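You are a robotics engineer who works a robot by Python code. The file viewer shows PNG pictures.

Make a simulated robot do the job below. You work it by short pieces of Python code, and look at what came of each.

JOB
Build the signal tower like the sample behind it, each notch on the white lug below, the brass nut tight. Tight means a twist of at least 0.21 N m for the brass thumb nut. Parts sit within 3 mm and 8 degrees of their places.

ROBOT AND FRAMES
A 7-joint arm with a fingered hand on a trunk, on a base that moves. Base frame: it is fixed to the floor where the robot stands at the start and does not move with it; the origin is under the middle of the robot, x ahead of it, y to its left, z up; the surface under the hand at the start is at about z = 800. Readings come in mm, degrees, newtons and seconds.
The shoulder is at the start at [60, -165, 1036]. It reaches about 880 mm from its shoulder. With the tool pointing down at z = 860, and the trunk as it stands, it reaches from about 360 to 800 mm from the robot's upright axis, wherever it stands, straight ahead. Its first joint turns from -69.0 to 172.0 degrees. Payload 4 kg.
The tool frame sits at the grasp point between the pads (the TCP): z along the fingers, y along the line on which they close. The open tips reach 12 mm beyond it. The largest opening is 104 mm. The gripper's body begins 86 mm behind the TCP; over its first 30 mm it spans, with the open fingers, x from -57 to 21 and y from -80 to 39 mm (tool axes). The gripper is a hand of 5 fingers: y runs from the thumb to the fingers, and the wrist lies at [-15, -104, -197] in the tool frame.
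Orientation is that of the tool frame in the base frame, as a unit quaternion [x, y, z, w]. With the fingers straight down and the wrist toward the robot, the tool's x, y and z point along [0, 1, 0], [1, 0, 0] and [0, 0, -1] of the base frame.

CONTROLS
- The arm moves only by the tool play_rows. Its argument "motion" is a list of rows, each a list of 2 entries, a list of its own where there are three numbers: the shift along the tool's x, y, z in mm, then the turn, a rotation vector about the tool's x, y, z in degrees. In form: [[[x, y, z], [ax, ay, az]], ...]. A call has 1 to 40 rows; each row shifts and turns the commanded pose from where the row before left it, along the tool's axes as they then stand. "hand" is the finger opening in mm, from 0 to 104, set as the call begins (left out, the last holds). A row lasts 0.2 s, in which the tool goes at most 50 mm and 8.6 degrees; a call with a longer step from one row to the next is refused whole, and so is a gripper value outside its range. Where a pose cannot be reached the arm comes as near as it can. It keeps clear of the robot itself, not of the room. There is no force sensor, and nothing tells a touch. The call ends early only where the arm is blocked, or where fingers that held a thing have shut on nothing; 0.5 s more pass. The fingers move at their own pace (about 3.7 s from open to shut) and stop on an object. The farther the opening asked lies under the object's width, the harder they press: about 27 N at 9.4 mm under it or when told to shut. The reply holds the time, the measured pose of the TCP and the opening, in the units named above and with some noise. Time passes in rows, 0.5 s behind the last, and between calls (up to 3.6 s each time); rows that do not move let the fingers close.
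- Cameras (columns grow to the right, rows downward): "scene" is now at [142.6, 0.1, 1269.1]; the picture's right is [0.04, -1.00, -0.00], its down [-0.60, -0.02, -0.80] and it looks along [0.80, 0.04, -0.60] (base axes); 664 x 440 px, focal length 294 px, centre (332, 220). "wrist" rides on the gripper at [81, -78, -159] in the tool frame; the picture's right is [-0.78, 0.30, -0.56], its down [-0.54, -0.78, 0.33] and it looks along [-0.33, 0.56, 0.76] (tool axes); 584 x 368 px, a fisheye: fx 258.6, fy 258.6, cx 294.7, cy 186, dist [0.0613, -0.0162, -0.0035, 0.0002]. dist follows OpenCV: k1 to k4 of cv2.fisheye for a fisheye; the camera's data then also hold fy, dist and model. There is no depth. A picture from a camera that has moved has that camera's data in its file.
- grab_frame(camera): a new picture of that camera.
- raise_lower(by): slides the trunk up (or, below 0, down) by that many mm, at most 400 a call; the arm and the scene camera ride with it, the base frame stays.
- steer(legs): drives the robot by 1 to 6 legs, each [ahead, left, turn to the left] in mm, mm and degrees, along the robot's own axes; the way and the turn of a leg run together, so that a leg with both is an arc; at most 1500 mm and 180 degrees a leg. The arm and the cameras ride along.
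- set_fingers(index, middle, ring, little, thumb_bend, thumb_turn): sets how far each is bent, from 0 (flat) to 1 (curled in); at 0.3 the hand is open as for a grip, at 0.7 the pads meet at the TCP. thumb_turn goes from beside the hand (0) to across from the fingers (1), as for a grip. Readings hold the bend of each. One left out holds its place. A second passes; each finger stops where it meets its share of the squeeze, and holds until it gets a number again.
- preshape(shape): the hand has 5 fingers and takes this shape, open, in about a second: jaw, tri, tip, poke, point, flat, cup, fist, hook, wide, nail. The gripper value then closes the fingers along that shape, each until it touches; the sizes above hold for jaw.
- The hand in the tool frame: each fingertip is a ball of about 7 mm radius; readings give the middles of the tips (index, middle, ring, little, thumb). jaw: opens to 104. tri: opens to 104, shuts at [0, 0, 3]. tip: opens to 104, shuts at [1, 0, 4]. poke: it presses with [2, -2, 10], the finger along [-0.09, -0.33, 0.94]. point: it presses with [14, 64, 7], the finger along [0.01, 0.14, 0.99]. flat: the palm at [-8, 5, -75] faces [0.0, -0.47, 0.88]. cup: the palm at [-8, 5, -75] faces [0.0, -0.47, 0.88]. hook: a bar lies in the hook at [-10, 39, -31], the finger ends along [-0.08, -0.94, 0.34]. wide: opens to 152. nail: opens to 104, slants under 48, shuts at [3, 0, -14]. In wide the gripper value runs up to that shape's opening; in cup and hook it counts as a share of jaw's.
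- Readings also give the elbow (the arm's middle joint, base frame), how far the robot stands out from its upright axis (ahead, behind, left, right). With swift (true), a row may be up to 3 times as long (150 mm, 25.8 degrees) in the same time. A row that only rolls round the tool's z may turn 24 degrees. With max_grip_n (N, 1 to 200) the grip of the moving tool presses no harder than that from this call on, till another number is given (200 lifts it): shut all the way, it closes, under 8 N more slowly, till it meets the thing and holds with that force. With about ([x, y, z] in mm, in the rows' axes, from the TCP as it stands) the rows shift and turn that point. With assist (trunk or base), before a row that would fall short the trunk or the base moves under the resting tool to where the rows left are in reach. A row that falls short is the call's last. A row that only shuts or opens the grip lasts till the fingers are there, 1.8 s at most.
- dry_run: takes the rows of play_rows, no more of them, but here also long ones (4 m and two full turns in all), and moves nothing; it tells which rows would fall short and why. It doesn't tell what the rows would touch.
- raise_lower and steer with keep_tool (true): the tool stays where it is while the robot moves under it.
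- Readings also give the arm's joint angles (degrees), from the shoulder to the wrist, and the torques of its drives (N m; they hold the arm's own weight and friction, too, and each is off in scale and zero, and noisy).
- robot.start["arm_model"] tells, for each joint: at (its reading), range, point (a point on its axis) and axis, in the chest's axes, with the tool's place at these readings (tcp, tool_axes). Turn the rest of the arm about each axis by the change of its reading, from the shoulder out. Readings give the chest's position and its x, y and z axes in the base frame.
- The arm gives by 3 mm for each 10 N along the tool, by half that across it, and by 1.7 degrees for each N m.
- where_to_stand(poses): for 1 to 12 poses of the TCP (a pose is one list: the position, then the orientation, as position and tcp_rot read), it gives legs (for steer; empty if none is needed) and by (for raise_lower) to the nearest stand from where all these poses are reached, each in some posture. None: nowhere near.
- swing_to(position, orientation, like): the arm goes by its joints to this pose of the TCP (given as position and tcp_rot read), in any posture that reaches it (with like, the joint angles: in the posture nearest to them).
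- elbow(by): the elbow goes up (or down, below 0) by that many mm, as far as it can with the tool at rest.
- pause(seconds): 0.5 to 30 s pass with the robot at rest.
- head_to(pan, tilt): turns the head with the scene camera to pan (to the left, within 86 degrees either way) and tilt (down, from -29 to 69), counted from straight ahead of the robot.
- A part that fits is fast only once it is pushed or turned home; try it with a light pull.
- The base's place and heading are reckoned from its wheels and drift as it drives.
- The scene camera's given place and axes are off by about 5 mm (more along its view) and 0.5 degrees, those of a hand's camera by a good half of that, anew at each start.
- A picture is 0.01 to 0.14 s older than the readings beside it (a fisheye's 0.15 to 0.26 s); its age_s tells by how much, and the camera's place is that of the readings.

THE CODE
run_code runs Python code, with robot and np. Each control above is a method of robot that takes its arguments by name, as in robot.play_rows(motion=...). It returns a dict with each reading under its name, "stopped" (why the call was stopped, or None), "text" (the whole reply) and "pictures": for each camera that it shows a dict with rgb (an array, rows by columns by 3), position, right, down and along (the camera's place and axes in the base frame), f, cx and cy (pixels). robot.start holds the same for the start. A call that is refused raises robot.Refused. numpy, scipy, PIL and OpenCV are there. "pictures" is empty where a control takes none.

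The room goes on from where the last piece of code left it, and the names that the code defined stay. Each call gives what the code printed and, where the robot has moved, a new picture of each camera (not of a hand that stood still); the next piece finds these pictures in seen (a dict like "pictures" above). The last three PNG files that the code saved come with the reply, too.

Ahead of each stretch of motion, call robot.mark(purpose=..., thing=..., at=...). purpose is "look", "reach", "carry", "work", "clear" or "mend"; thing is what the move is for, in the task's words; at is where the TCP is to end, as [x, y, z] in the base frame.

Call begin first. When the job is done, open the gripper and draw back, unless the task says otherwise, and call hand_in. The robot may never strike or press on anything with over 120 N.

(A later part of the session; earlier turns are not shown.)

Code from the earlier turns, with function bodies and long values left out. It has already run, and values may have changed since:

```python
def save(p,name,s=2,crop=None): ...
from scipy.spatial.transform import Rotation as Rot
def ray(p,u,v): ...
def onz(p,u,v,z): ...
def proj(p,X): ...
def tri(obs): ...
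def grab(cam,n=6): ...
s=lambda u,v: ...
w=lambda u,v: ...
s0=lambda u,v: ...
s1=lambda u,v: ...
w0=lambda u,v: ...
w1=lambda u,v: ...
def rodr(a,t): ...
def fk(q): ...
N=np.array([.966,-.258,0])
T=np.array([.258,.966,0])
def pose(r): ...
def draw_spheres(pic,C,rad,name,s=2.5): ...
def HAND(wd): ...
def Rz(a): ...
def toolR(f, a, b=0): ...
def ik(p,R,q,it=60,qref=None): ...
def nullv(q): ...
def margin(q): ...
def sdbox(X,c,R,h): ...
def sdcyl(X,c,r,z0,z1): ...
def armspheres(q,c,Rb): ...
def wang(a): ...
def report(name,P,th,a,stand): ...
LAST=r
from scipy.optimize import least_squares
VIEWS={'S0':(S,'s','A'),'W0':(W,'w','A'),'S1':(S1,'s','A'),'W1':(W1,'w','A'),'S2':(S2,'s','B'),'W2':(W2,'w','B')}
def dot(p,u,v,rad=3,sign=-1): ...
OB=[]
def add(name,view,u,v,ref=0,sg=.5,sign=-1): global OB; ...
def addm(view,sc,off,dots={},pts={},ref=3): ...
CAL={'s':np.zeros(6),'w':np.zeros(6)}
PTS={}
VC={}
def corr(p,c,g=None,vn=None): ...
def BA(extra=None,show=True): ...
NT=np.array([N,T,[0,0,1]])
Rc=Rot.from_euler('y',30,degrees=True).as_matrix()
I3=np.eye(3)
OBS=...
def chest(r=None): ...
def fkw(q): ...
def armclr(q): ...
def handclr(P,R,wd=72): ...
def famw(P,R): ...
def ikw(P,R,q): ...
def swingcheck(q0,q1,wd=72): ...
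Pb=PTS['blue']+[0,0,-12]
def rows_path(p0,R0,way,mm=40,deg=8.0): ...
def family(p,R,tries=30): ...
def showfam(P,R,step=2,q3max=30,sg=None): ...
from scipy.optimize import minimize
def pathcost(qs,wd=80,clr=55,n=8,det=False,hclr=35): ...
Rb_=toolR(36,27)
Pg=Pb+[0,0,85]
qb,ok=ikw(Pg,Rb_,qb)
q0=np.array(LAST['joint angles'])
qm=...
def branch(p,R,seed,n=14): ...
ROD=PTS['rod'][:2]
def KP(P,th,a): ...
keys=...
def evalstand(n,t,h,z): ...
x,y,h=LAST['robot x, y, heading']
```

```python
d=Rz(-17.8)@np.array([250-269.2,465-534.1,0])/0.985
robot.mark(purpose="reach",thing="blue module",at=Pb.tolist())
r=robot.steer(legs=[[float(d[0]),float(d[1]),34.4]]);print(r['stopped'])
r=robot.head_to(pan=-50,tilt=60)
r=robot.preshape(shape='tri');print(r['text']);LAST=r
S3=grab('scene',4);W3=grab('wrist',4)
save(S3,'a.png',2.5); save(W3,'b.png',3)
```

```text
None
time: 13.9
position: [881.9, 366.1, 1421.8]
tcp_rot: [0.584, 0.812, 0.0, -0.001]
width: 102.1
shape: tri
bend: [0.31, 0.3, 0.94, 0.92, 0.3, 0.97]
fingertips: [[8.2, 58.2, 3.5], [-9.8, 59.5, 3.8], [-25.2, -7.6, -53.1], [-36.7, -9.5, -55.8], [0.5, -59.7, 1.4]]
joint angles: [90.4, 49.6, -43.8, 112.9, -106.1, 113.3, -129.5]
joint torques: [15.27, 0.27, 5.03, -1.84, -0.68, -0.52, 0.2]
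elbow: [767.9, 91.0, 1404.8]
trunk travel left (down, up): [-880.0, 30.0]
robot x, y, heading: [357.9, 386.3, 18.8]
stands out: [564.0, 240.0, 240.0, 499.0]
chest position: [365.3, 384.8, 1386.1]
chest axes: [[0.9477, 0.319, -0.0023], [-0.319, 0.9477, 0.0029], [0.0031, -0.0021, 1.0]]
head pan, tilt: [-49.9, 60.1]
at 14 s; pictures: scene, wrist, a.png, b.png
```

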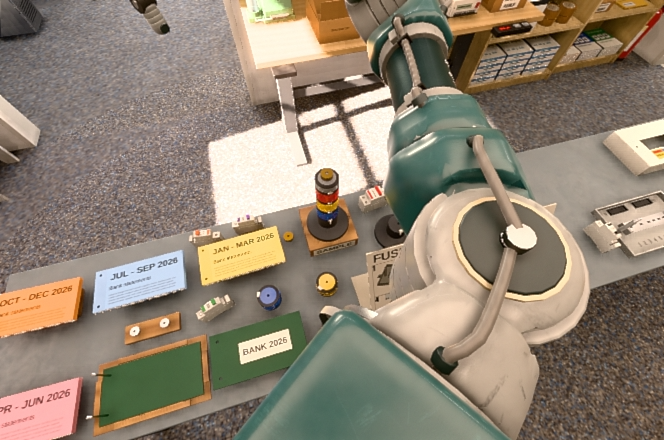

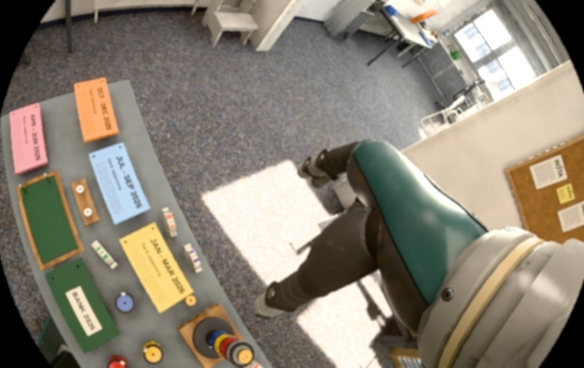

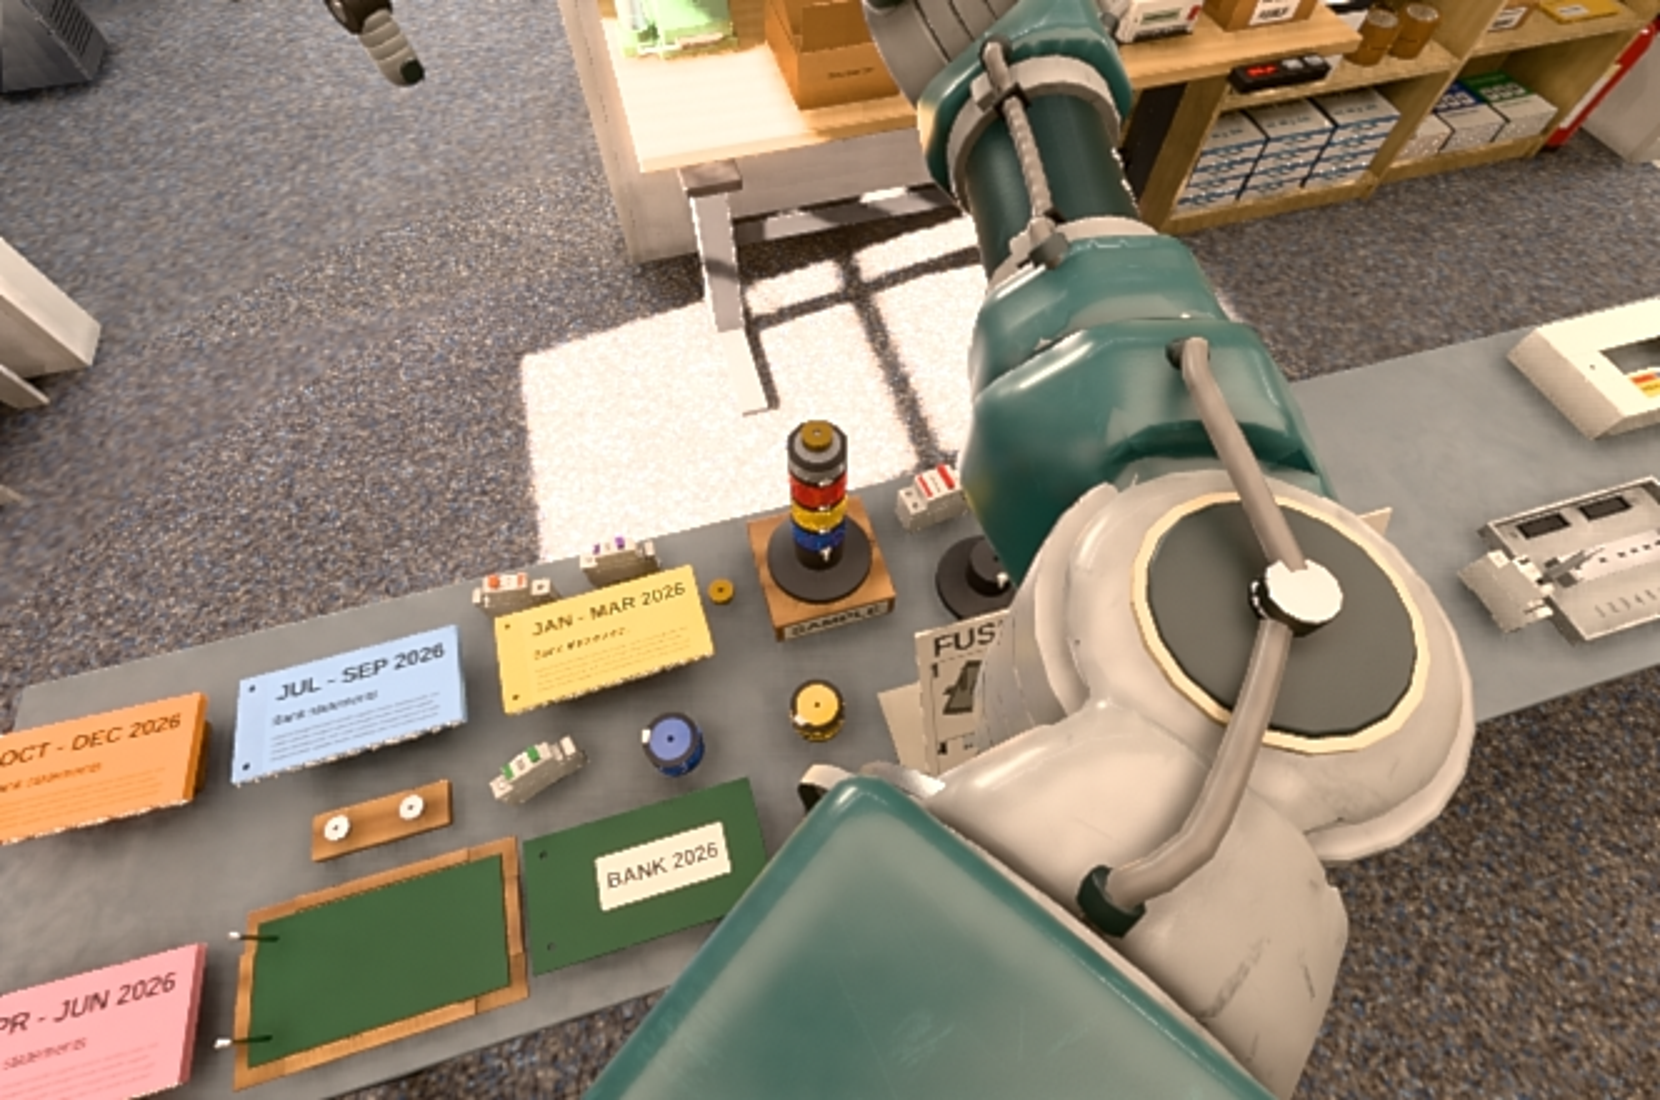

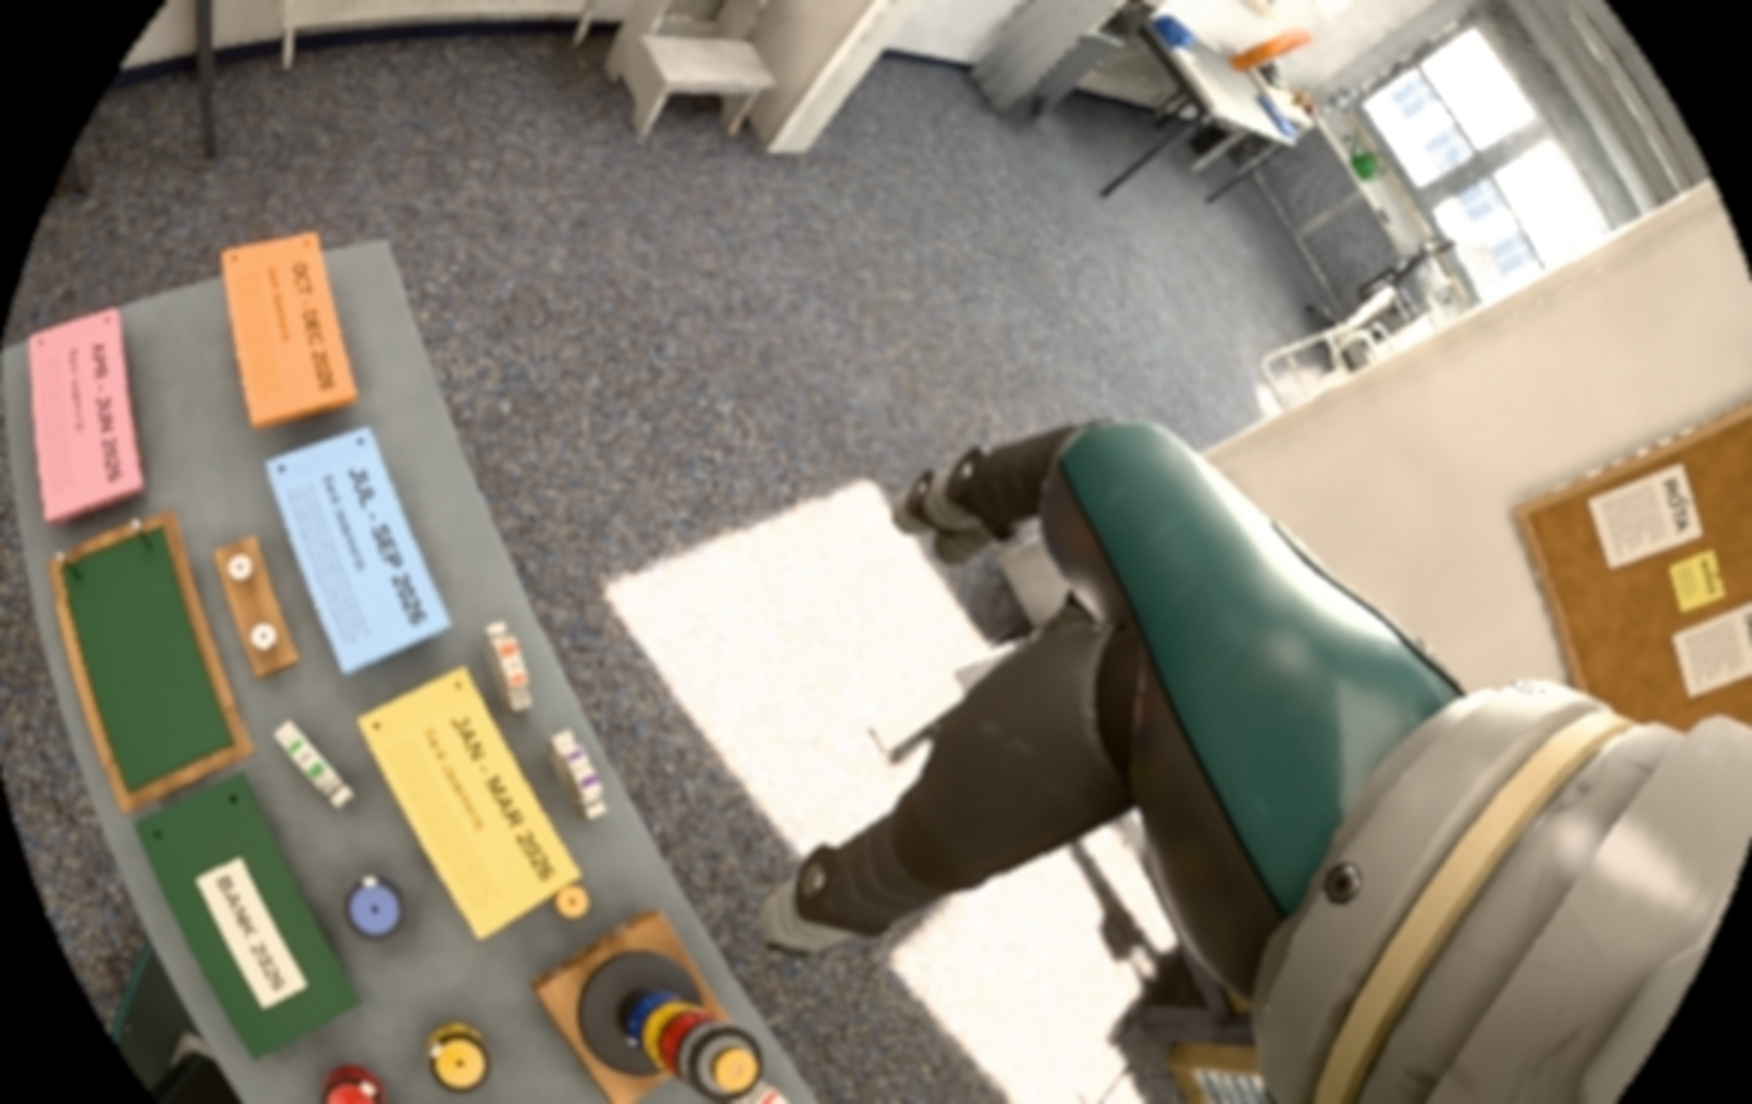

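```python
GS=['A','B'];GOFF={g:np.zeros(3) for g in GS};VN={}
def BA(extra=None,show=True,quiet=False):
    names=sorted({o[0] for o in OB if sum(x[0]==o[0] for x in OB)>1});vs=list(VIEWS)
    X0=[PTS[n] if n in PTS else tri([(VIEWS[o[1]][0],o[2],o[3]) for o in OB if o[0]==n])[0] for n in names]
    by={v:[o for o in OB if o[1]==v and o[0] in names] for v in vs}
    idx={v:np.array([names.index(o[0]) for o in by[v]],int) for v in vs};uv={v:np.array([o[2:5] for o in by[v]]) for v in vs}
    nv=len(vs);ng=len(GS);a=12+3*ng
    def unp(x): return {'s':x[:6],'w':x[6:12]},dict(zip(GS,x[12:a].reshape(-1,3))),x[a:a+6*nv].reshape(-1,6),x[a+6*nv:].reshape(-1,3)
    def res(x,det=False):
        c,g,vn,X=unp(x);out=[];D={}
        for i,v in enumerate(vs):
            p,k,G=VIEWS[v];q=corr(p,c[k],g.get(G),vn[i])
            if det: VC[v]=q
            if not len(idx[v]): continue
            e=proj(q,X[idx[v]])-uv[v][:,:2];D[v]=e;out.append((e/uv[v][:,2:]).ravel())
        if det: return D
        out+=[c['s']/[4,4,7,.5,.5,.5],c['w']/[2.5,2.5,4,.3,.3,.3],(vn/[.5,.5,.5,.1,.1,.1]).ravel()]+[g[k]/[15,15,1] for k in GS]
        d=dict(zip(names,X));out.append((d['rod']-d['rod0'])[:2]/.3)
        if extra: out.append(extra(d,c))
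        return np.concatenate(out)
    x0=np.r_[CAL['s'],CAL['w'],np.ravel([GOFF.get(g,np.zeros(3)) for g in GS]),np.ravel([VN.get(v,np.zeros(6)) for v in vs]),np.ravel(X0)]
    sol=least_squares(res,x0,loss='soft_l1',f_scale=2,x_scale='jac',ftol=1e-5);c,g,vn,X=unp(sol.x);CAL.update(c);PTS.update(zip(names,X));GOFF.update(g);VN.update(zip(vs,vn))
    sd=np.sqrt(np.diag(np.linalg.inv(sol.jac.T@sol.jac)));sc,_,_,sX=unp(sd)
    print('cost %.0f'%sol.cost,len(sol.fun)-len(x0),{k:v.round(2).tolist() for k,v in c.items()},'sd',{k:v.round(2).tolist() for k,v in sc.items()},g)
    D=res(sol.x,True)
    for v,e in list(D.items())[-(3 if quiet else 99):]:
        print(v,len(e),'rms %.2f'%np.sqrt((e**2).mean()),vn[vs.index(v)].round(2).tolist(),[(o[0],ee.round(1).tolist()) for o,ee in zip(by[v],e) if np.abs(ee).max()>2.5*o[4]])
    if show:
        for n,x,s_ in zip(names,X,sX):
            if show is True or n in show: print(n,x,s_,'nt %.0f %.0f'%(x@N,x@T))
VIEWS['S3']=(S3,'s','C');VIEWS['W3']=(W3,'w','C')
addm('S3',2.5,(0,0),dict(blue=(670,737),yellow=(817,704),nut=(720,590),yh1=(507,626),yh2=(515,697),gh=(543,855),gh2=(551,947),wn=(410,806),wn2=(337,828),bh=(252,688),bh2=(245,766)),dict(sample=(816,433),bench=(641,166),sun1=(522,356),ypad=(693,565),ypad2=(716,651),gc=(749,778),lab=(721,822),lab2=(732,873),cardTL=(915,632),cardTR=(1392,507),foot=(877,692),bpad=(457,625)),2)
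addm('W3',3,(0,0),dict(blue=(375,910),yellow=(459,1063),nut=(572,901),yh1=(458,685),yh2=(377,725),gh=(233,798),gh2=(157,835),wn=(263,636),wn2=(239,567),bh=(360,441),bh2=(282,469)),dict(sample=(735,1071),sun1=(865,478),ypad=(581,876),ypad2=(481,940),gc=(360,1000),lab=(308,985),lab2=(269,1009),bpad=(451,624)),2)
addm('S2',2.5,(0,0),dict(gh2=(587,973),wn2=(338,896),bh2=(229,848)),{},2)
OB=[o for o in OB if o[:2]!=('sun1','S1')]
MAIN=['blue','yellow','red','cap','nut','rod','rod0','cardTL','sample']
BA(show=MAIN)
Pb=PTS['blue']+[0,0,-12];Rb_=toolR(22,30);Pg=Pb+[0,0,80]
showfam(Pg,Rb_,1,-100,1);print();showfam(Pb,Rb_,1,-100,1)
```

```text
cost 38 220 {'s': [0.68, 3.08, 5.31, -0.47, 0.44, 0.24], 'w': [0.35, -0.81, -2.84, -0.02, -0.17, -0.21]} sd {'s': [1.96, 2.21, 2.5, 0.15, 0.17, 0.18], 'w': [2.06, 1.8, 2.67, 0.17, 0.14, 0.17]} {'A': array([ 0.2,  4.6, -0.6]), 'B': array([-9.3,  8.2, -1.4])}
S0 10 rms 0.47 [-0.01, 0.02, -0.02, -0.04, 0.04, 0.0] []
W0 6 rms 0.33 [-0.03, 0.11, 0.01, 0.06, 0.03, -0.02] []
S1 19 rms 0.32 [0.0, -0.02, -0.06, 0.01, 0.02, -0.01] []
W1 23 rms 0.32 [0.04, -0.11, -0.0, -0.04, 0.02, 0.02] []
S2 35 rms 0.18 [-0.02, 0.03, 0.19, -0.0, -0.02, -0.06] []
W2 31 rms 0.30 [0.01, -0.02, -0.01, -0.01, -0.06, 0.04] []
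S3 23 rms 0.34 [0.03, -0.04, -0.16, -0.01, -0.02, 0.04] []
W3 19 rms 0.43 [-0.02, 0.03, 0.05, -0.03, 0.01, -0.02] []
blue [719.7 395.  837.8] [2.  2.3 3.9] nt 593 567
cap [ 642.4 -136.   823.1] [3.3 3.  4.1] nt 656 34
cardTL [ 619.2  193.4 1061.4] [2.3 2.3 3.4] nt 548 347
nut [854.9 270.9 812.4] [2.3 2.6 4. ] nt 756 482
red [573.5 292.5 838.3] [2.2 2.3 3.8] nt 479 430
rod [ 704.8   -3.6 1023.3] [2.9 2.7 3.4] nt 682 178
rod0 [704.8  -3.6 857.1] [2.9 2.7 4.5] nt 682 178
sample [ 817.8  159.6 1069.7] [2.4 2.5 3.5] nt 749 365
yellow [672.1 250.6 838.7] [2.2 2.4 4.2] nt 585 415
[  76.    5. -146.  115. -131.   96.   51.] m 0 clr 173 card elb [ 672.  527. 1285.]
[  72.    9. -142.  115. -135.  100.   47.] m 4 clr 161 card elb [ 679.  502. 1268.]
[  69.   14. -138.  115. -139.  104.   42.] m 9 clr 145 sample elb [ 683.  476. 1251.]
[  65.   17. -133.  115. -144.  108.   38.] m 7 clr 121 sample elb [ 683.  452. 1235.]
[  61.   20. -128.  115. -148.  111.   33.] m 4 clr 100 sample elb [ 680.  430. 1218.]
[  57.   23. -123.  115. -153.  113.   29.] m 1 clr 82 sample elb [ 674.  408. 1202.]

[  64.    6. -146.  100. -139.   93.   46.] m 0 clr 139 cover elb [ 651.  508. 1220.]
[  61.   10. -141.  100. -143.   96.   42.] m 5 clr 121 sample elb [ 654.  483. 1207.]
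[  57.   13. -136.  100. -148.   99.   37.] m 10 clr 99 sample elb [ 655.  459. 1193.]
[  54.   17. -131.  100. -153.  102.   33.] m 11 clr 81 sample elb [ 652.  436. 1180.]
[  50.   20. -126.  100. -158.  104.   28.] m 6 clr 66 sample elb [ 647.  414. 1167.]
[  46.   22. -120.  100. -163.  105.   24.] m 1 clr 51 card elb [ 639.  394. 1155.]
at 14 s; pictures: none, as the robot has not moved
```

```python
def setobs():
    global N,T,NT,OBS,ROD
    T=PTS['cardTL']-PTS['cardTR'];T[2]=0;T/=np.linalg.norm(T);N=np.array([T[1],-T[0],0]);NT=np.array([N,T,[0,0,1]]);ROD=PTS['rod'][:2].copy()
    g=lambda k:NT@PTS[k]*[1,1,0]
    cc=g('cardTL')+[-73,-211,931];sb=g('sample')+[0,0,820];yp=g('ypad2')+[55,108,834];cv=g('gc')+[-54,108,813];gb=g('blue')+[0,136,838];rb=g('rod')+[104,31,838]
    OBS={'card':lambda X:sdbox(X@NT.T,cc,Rc,np.array([4,213,153])),
     'sample':lambda X:sdcyl(X,PTS['sample'][:2],29,800,1072),
     'block':lambda X:sdbox(X@NT.T,sb,I3,np.array([71,71,21])),
     'ypad':lambda X:sdbox(X@NT.T,yp,I3,np.array([55,108,35])),
     'cover':lambda X:sdbox(X@NT.T,cv,I3,np.array([60,112,14])),
     'gbrk':lambda X:sdbox(X@NT.T,gb,I3,np.array([22,46,38])),
     'rbrk':lambda X:sdbox(X@NT.T,rb,I3,np.array([25,46,38])),
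     'rod':lambda X:sdcyl(X,PTS['rod'][:2],2.5,800,1026)}
setobs();print(np.degrees(np.arctan2(N[1],N[0])))
def HAND(wd):
    h=wd/2+7
    L=[([-15,-104.5,-197],50),([-15,-71,-153],36),([-15,-50,-125],33),([83,-82,-165],22),([55,-80,-165],12),([30,-75,-158],12),
       ([0,-h,2],9),([2,-h-2,-20],10),([5,-h/2-23,-45],13),([8,-42,-70],16),([5,-35,-95],18)]
    for x in (8,-10): L+=[([x,h,3],9),([x,h+6,-20],10),([x*1.05+3,h/2+30,-42],11)]
    for x in (6,-11,-28,-44): L+=[([x*1.05+4,45,-68],15),([x*.95+1,20,-88],17),([x*.95,-10,-105],18)]
    for x in (-26,-42): L+=[([x,-8,-53],9),([x,-3,-31],9),([x,18,-22],10),([x,32,-45],10)]
    return np.array([a for a,b in L],float),np.array([b for a,b in L],float)
Pg=Pb+[0,0,70]
qb,ok=ikw(Pg,Rb_,[67,14,-137,113,-141,103,41]);print(qb,ok,handclr(Pb,Rb_))
swingcheck(LAST['joint angles'],qb,104)
```

```text
-15.99108223765452
[  67.    13.9 -137.3  113.1 -141.   104.    41.4] True {'card': 155, 'sample': 163, 'block': 95, 'ypad': 26, 'cover': -1, 'gbrk': 46, 'rbrk': 290, 'rod': 314}
[ 745.  595. 1424.] z [ 0. -0. -1.] sample 375 arm 268 card
[ 738.  642. 1346.] z [-0.1  0.  -1. ] sample 344 arm 255 sample
[ 723.  674. 1263.] z [-0.2  0.1 -1. ] sample 296 arm 236 sample
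[ 702.  690. 1181.] z [-0.1  0.1 -1. ] sample 259 arm 216 sample
[ 678.  690. 1103.] z [-0.1  0.1 -1. ] ypad 214 arm 195 sample
[ 652.  676. 1034.] z [ 0.   0.1 -1. ] ypad 148 arm 175 sample
[627. 650. 976.] z [ 0.2  0.1 -1. ] gbrk 88 arm 158 sample
[603. 616. 930.] z [ 0.3  0.1 -0.9] gbrk 41 arm 144 sample
[583. 578. 896.] z [ 0.5  0.2 -0.9] ypad 28 arm 136 sample
at 14 s; pictures: none, as the robot has not moved
```

```python
CMD=None;LOG=[]
def brief(r):
    global LAST
    LAST=r;p,R=pose(r);q=np.array(r['joint angles']);LOG.append((CMD,{k:v for k,v in r.items() if k!='pictures'}))
    print('t',r['time'],'stopped',r['stopped'],'pos',p,'err',p-CMD[0],'rot err',np.degrees(Rot.from_matrix(R@CMD[1].T).as_rotvec()).round(2).tolist(),'w',r['width'])
    print('  q',q,'m %d'%margin(q),'arm %d %s'%armclr(q),'tips',[r['fingertips'][i] for i in(0,1,4)],'tq',r['joint torques'],'chest',r['chest position'])
def swing(P,R,like):
    global CMD
    r=robot.swing_to(position=[float(x) for x in P],orientation=Rot.from_matrix(R).as_quat().tolist(),like=[float(x) for x in like]);CMD=(np.array(P,float),R);brief(r);return r
def go(way,mm=40,deg=8,pre=0,post=0,**kw):
    global CMD
    rows=[[[0,0,0],[0,0,0]]]*pre;cur=CMD
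    for wv in way:
        rows=rows+rows_path(*cur,[wv[:2]],wv[2] if len(wv)>2 else mm,wv[3] if len(wv)>3 else deg);cur=(np.array(wv[0],float),wv[1])
    rows=rows+[[[0,0,0],[0,0,0]]]*post
    r=robot.play_rows(motion=rows,**kw);CMD=cur;brief(r)
    if r['stopped']: print(r['text'])
    return r
Rb_=toolR(22,27);Pg=Pb+[0,0,85];qb,ok=ikw(Pg,Rb_,qb);print(qb)
robot.mark(purpose="reach",thing="blue module",at=Pb.tolist())
r=swing(Pg,Rb_,qb)
S4=grab('scene',3);W4=grab('wrist',3)
save(S4,'a.png',2.5); save(W4,'b.png',3)
```

```text
[  69.5   15.1 -135.6  115.8 -137.8  103.7   38.8]
t 18.3 stopped None pos [721.  394.7 912. ] err [ 1.3 -0.3  1.2] rot err [-0.12, 0.35, -0.07] w 102.1
  q [  69.6   15.4 -135.2  115.9 -137.6  103.9   38.2] m 11 arm 147 sample tips [[8.2, 58.2, 3.5], [-9.8, 59.5, 3.8], [0.5, -59.7, 1.4]] tq [14.05, -0.3, 3.35, 2.71, -0.08, 1.01, 0.16] chest [362.5, 386.6, 1386.1]
at 18 s; pictures: scene, wrist, a.png, b.png
```

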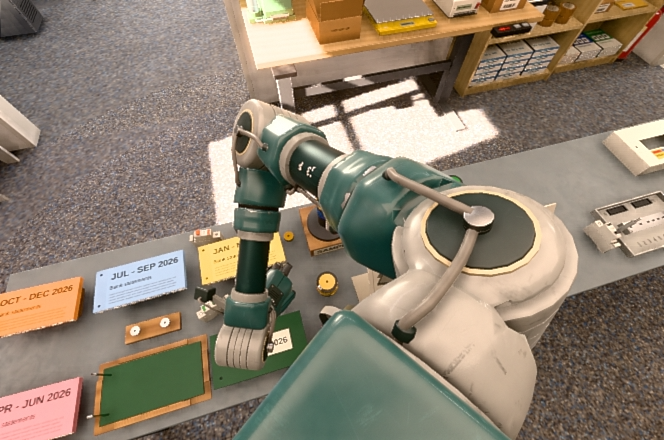

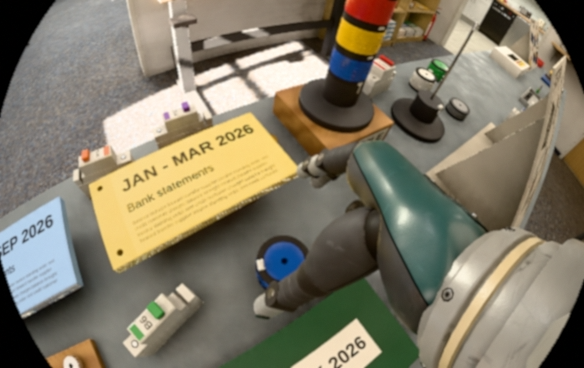

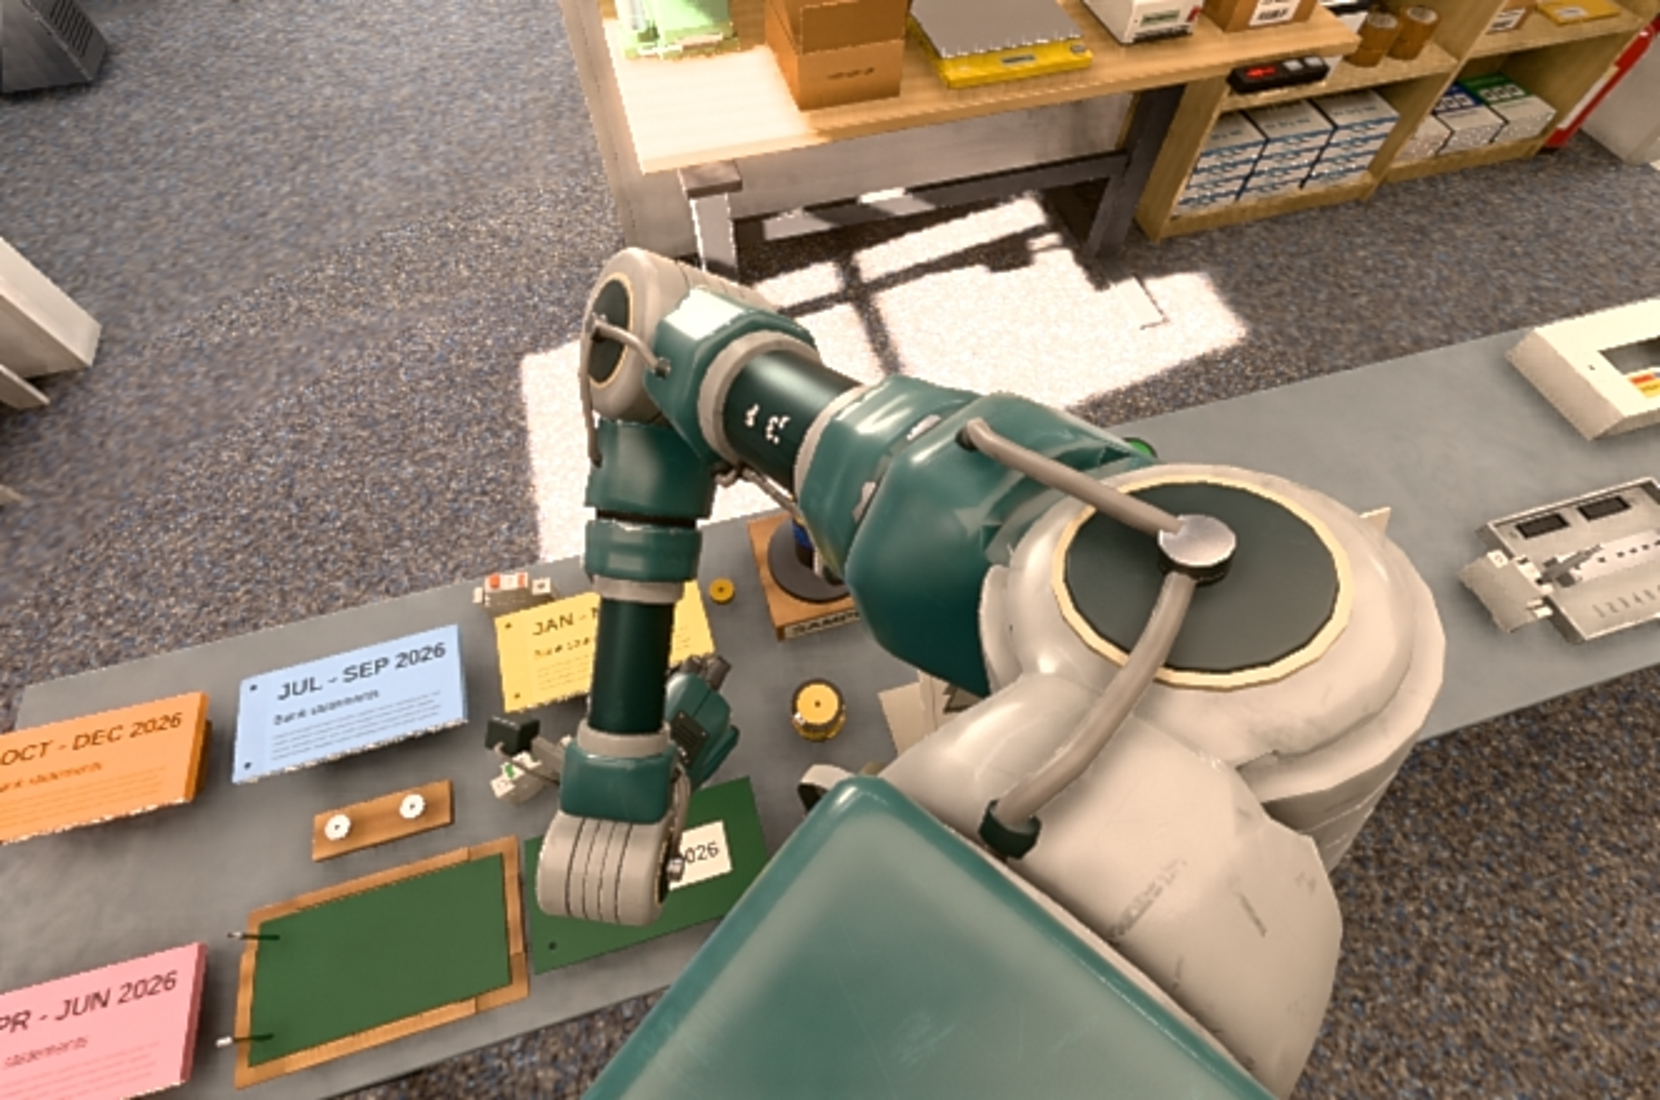

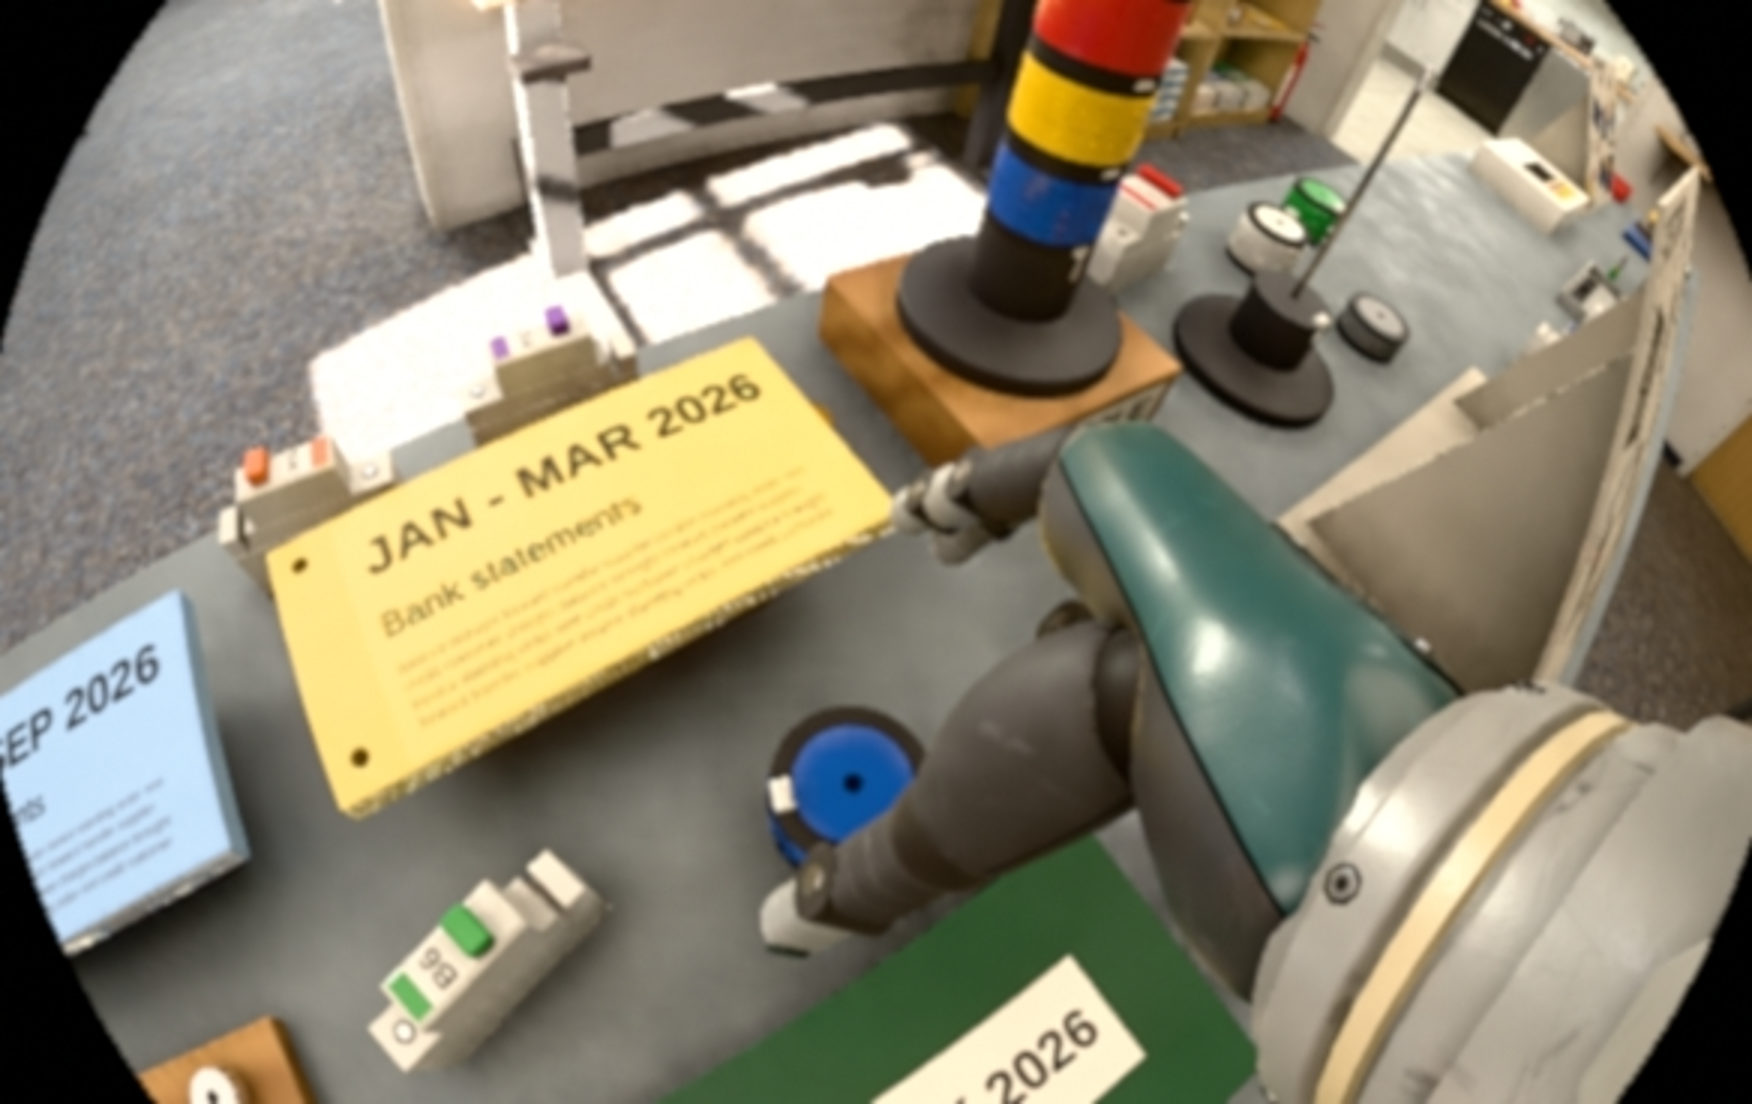

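```python
VIEWS['W4']=(W4,'w','C')
addm('W4',3,(0,0),dict(yh1=(300,565),yh2=(360,757),blue=(853,782)),dict(ypad=(753,336),bpad=(179,590),lab=(1070,954),lab2=(1148,1056),blkFL=(826,277),blkNR=(1184,367),bluelug=(781,794)),6)
save(W4,'a.png',9,(370,10,490,150)); save(W4,'b.png',12,(240,220,330,300)); save(W4,'c.png',8,(280,0,410,140))
```

```text
at 18 s; pictures: a.png, b.png, c.png
```

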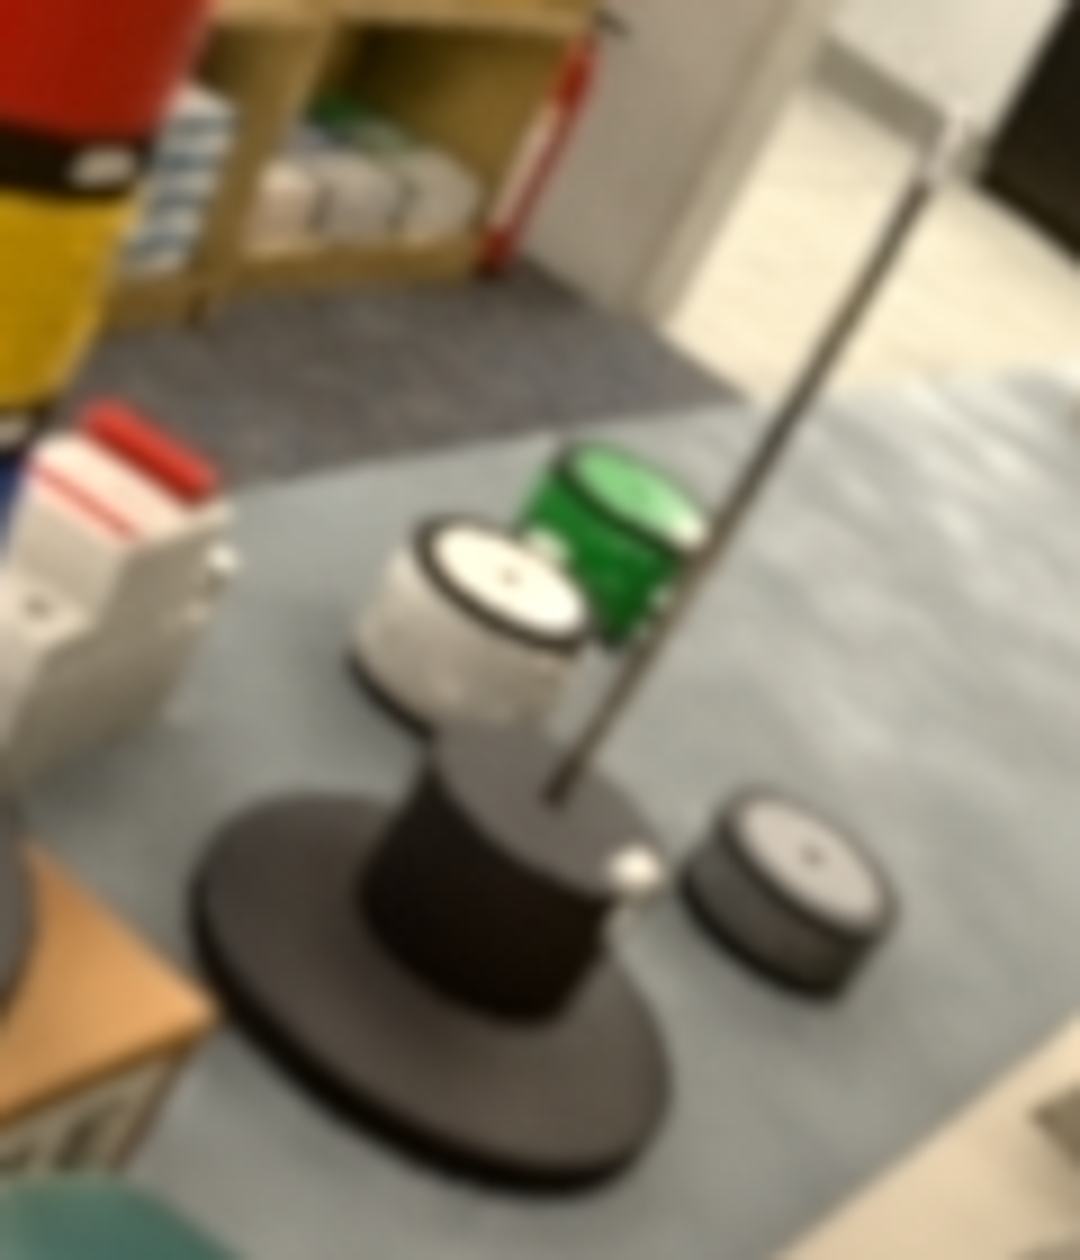

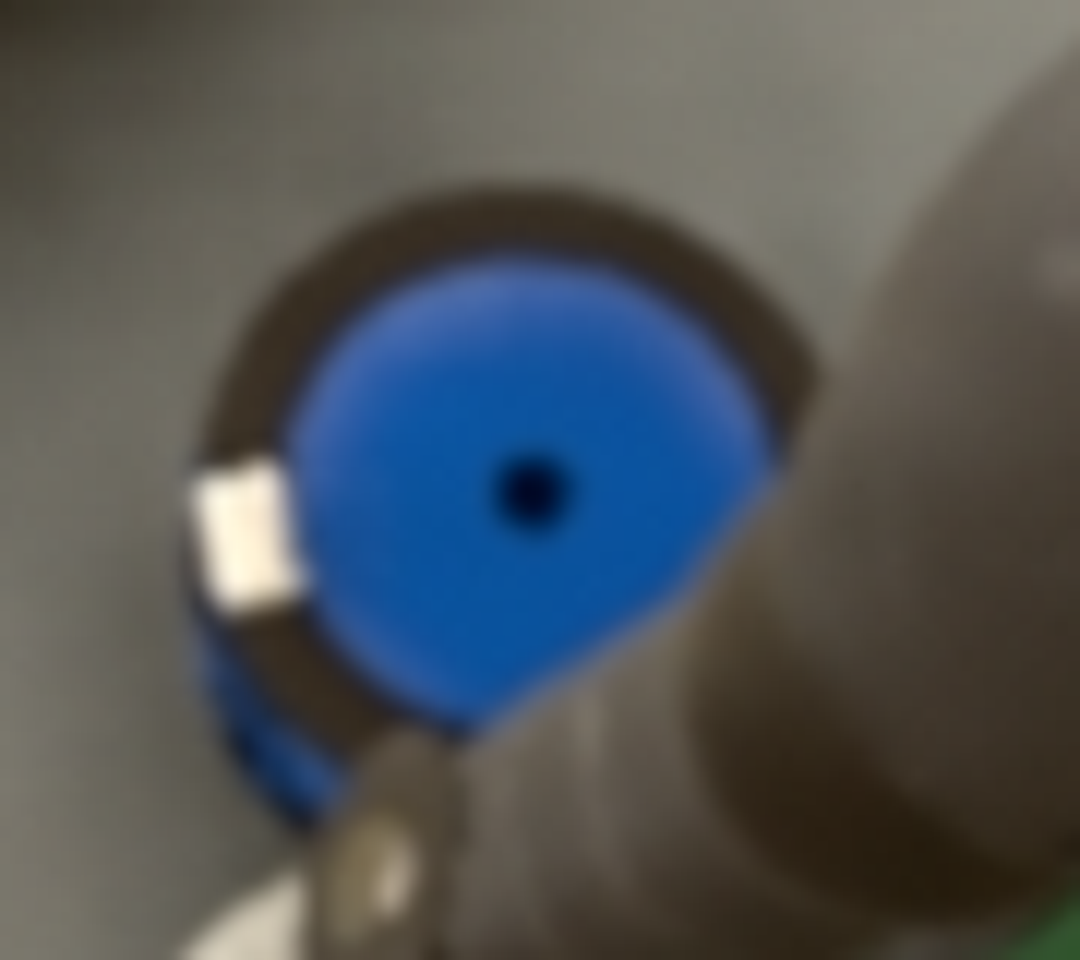

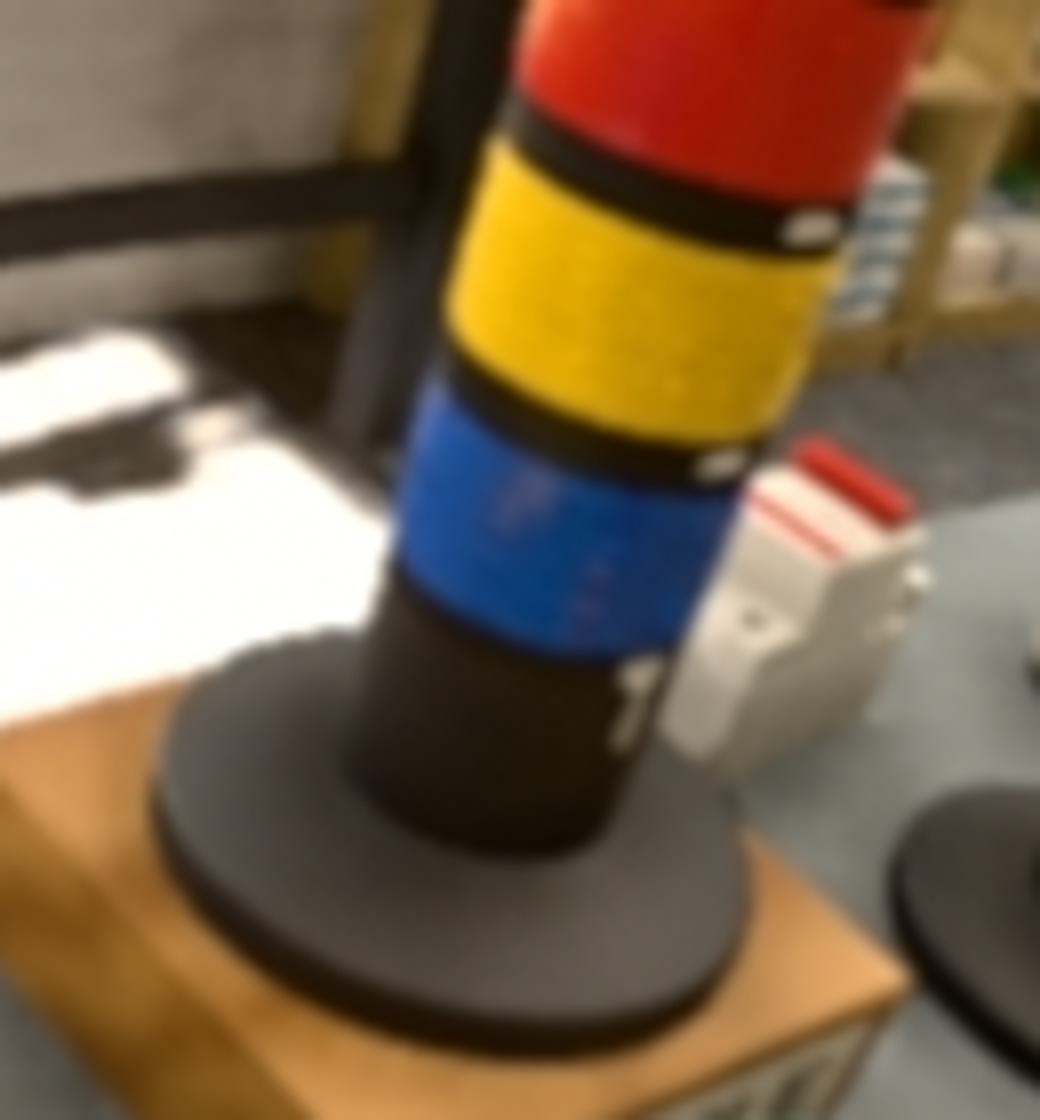

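```python
addm('W4',9,(370,10),dict(white=(510,577),cap=(813,855)),dict(green=(637,492),rod0=(553,799),rod=(962,115),baselug=(634,867)),2)
add('bluelug','W4',240+248/12,220+537/12,0,.4)
def extra(d,c):
    return np.array([d[k][2]-d['blue'][2] for k in('yellow','red','white','green')])/.2
BA(extra,show=MAIN+['baselug','bluelug','yellug','redlug','gc','ypad','ypad2','foot'],quiet=True);setobs()
from scipy.ndimage import map_coordinates
def circ(c,r,R=np.eye(3),a=None):
    a=np.radians(np.arange(0,360,5) if a is None else np.asarray(a));return c+r*(np.outer(np.cos(a),R[:,0])+np.outer(np.sin(a),R[:,1]))
def samp(p,uv): return np.stack([map_coordinates(p['rgb'][...,k].astype(float),[uv[...,1]-.5,uv[...,0]-.5],order=3,mode='nearest') for k in range(3)],-1)
def edges(p,c,r,R,angs,span=3):
    rs=np.linspace(r-span,r+span,41);X=np.stack([circ(c,x,R,angs) for x in rs],1);uv=proj(p,X);I=samp(p,uv)
    g=np.linalg.norm(np.gradient(I,axis=1),axis=2);out=[];rr=[]
    for i in range(len(angs)):
        wv=np.maximum(g[i]-.6*g[i].max(),0);x=(wv*rs).sum()/wv.sum();rr.append(x);out.append(proj(p,circ(c,x,R,[angs[i]])[0]))
    return np.array(out),np.array(rr)
q=VC['W4']
print(edges(q,PTS['blue'],21,I3,np.arange(-90,35,10))[1],edges(q,PTS['blue'],21,I3,np.arange(75,130,10))[1]);print(edges(q,PTS['blue'],27,I3,np.arange(-90,35,10))[1]);print(edges(q,PTS['blue'],3.2,I3,np.arange(0,360,30))[1])
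for a,b in(('blue','bluelug'),('yellow','yellug'),('red','redlug'),('rod0','baselug')):
    d=PTS[b]-PTS[a];print(a,np.degrees(np.arctan2(d[1],d[0])),np.hypot(*d[:2]),d[2])
```

```text
cost 44 256 {'s': [0.8, 3.68, 5.71, -0.52, 0.43, 0.35], 'w': [-0.41, -0.04, -2.47, -0.08, -0.25, -0.16]} sd {'s': [1.67, 1.74, 2.27, 0.12, 0.13, 0.14], 'w': [1.29, 1.19, 2.28, 0.12, 0.1, 0.14]} {'A': array([ 0. ,  6.5, -0.6]), 'B': array([-10. ,   8.2,  -1.4])}
S3 23 rms 0.33 [-0.05, -0.05, -0.17, -0.01, 0.01, 0.03] []
W3 19 rms 0.48 [-0.04, 0.01, 0.08, -0.02, 0.02, -0.04] []
W4 16 rms 0.25 [0.1, 0.02, -0.11, 0.02, 0.0, 0.03] []
baselug [680.5   8.6 861.1] [1.8 2.  2.9] nt 652 196
blue [718.  395.7 839.5] [1.2 1.3 2.6] nt 581 578
bluelug [732.4 415.3 842.8] [1.3 1.3 3.1] nt 590 601
cap [ 640.3 -133.7  823.6] [2.  2.  2.8] nt 652 48
cardTL [ 617.6  194.5 1061.9] [1.6 1.6 2.7] nt 540 357
foot [656.8 182.9 801.2] [1.8 2.1 6.4] nt 581 357
gc [647.5 347.4 825.1] [1.5 1.5 3.2] nt 527 512
nut [852.6 271.8 813.7] [1.3 1.4 2.8] nt 745 496
red [572.1 293.7 839.6] [1.4 1.5 2.6] nt 469 440
redlug [596.9 295.6 842.5] [1.6 1.7 3.5] nt 492 449
rod [ 702.4   -2.  1023.7] [1.8 1.8 2.5] nt 676 192
rod0 [702.4  -2.  858.3] [1.8 1.8 2.9] nt 676 192
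sample [ 815.7  160.5 1069.9] [1.6 1.6 2.7] nt 740 379
yellow [670.3 251.7 839.6] [1.3 1.4 2.6] nt 575 427
yellug [665.2 276.  845.9] [1.7 1.6 3.9] nt 563 449
ypad [869.4 291.7 869.2] [1.5 1.5 3. ] nt 755 520
ypad2 [766.1 316.3 867.1] [1.6 1.5 3.8] nt 649 515
[20.7 20.8 20.9 20.6 20.6 20.7 20.8 20.7 20.8 20.8 20.7 20.7 20.8] [20.8 20.7 20.8 20.6 20.4 18.8]
[27.5 27.5 27.4 27.6 27.7 27.9 27.7 27.6 27.7 27.7 27.9 27.7 27.8]
[2.9 2.8 2.9 2.8 2.8 2.8 2.7 2.5 2.7 2.9 2.9 2.8]
blue 53.845055079051996 24.290185218782298 3.2731196483006215
yellow 101.92598695924372 24.752630244538746 6.326331150945521
red 4.42455374675417 24.828762596593677 2.9467420460329095
rod0 154.27044440677224 24.384169919064647 2.8303518393367995
at 18 s; pictures: none, as the robot has not moved
```

```python
def fwd(f): return np.array([np.cos(np.radians(f)),np.sin(np.radians(f)),0])
Pb=np.r_[PTS['blue'][:2],830]-0.8*fwd(22)-[.7,0,.5]
print(handclr(Pb,Rb_,72),handclr(Pb+[0,0,30],Rb_,90))
robot.mark(purpose="reach",thing="blue module",at=Pb.tolist())
r=go([(Pb+[0,0,20],Rb_,16),(Pb,Rb_,8)],hand=70)
W5=grab('wrist',3);save(W5,'a.png',3);save(W5,'b.png',9,(220,170,350,300))
```

```text
{'card': 154, 'sample': 163, 'block': 96, 'ypad': 27, 'cover': 3, 'gbrk': 47, 'rbrk': 289, 'rod': 314} {'card': 149, 'sample': 158, 'block': 92, 'ypad': 21, 'cover': 25, 'gbrk': 41, 'rbrk': 285, 'rod': 314}
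t 20.0 stopped None pos [717.1 395.7 829.2] err [ 0.5  0.3 -0.3] rot err [-0.12, 0.35, -0.07] w 70.5
  q [  60.    12.8 -137.1  101.3 -143.6   97.6   36.3] m 9 arm 109 sample tips [[8.8, 41.8, 3.6], [-7.8, 41.3, 3.5], [0.6, -42.2, 2.9]] tq [13.9, 0.39, 2.37, 2.42, -0.23, 0.81, 0.14] chest [363.7, 385.8, 1384.6]
at 20 s; pictures: scene, wrist, a.png, b.png
```

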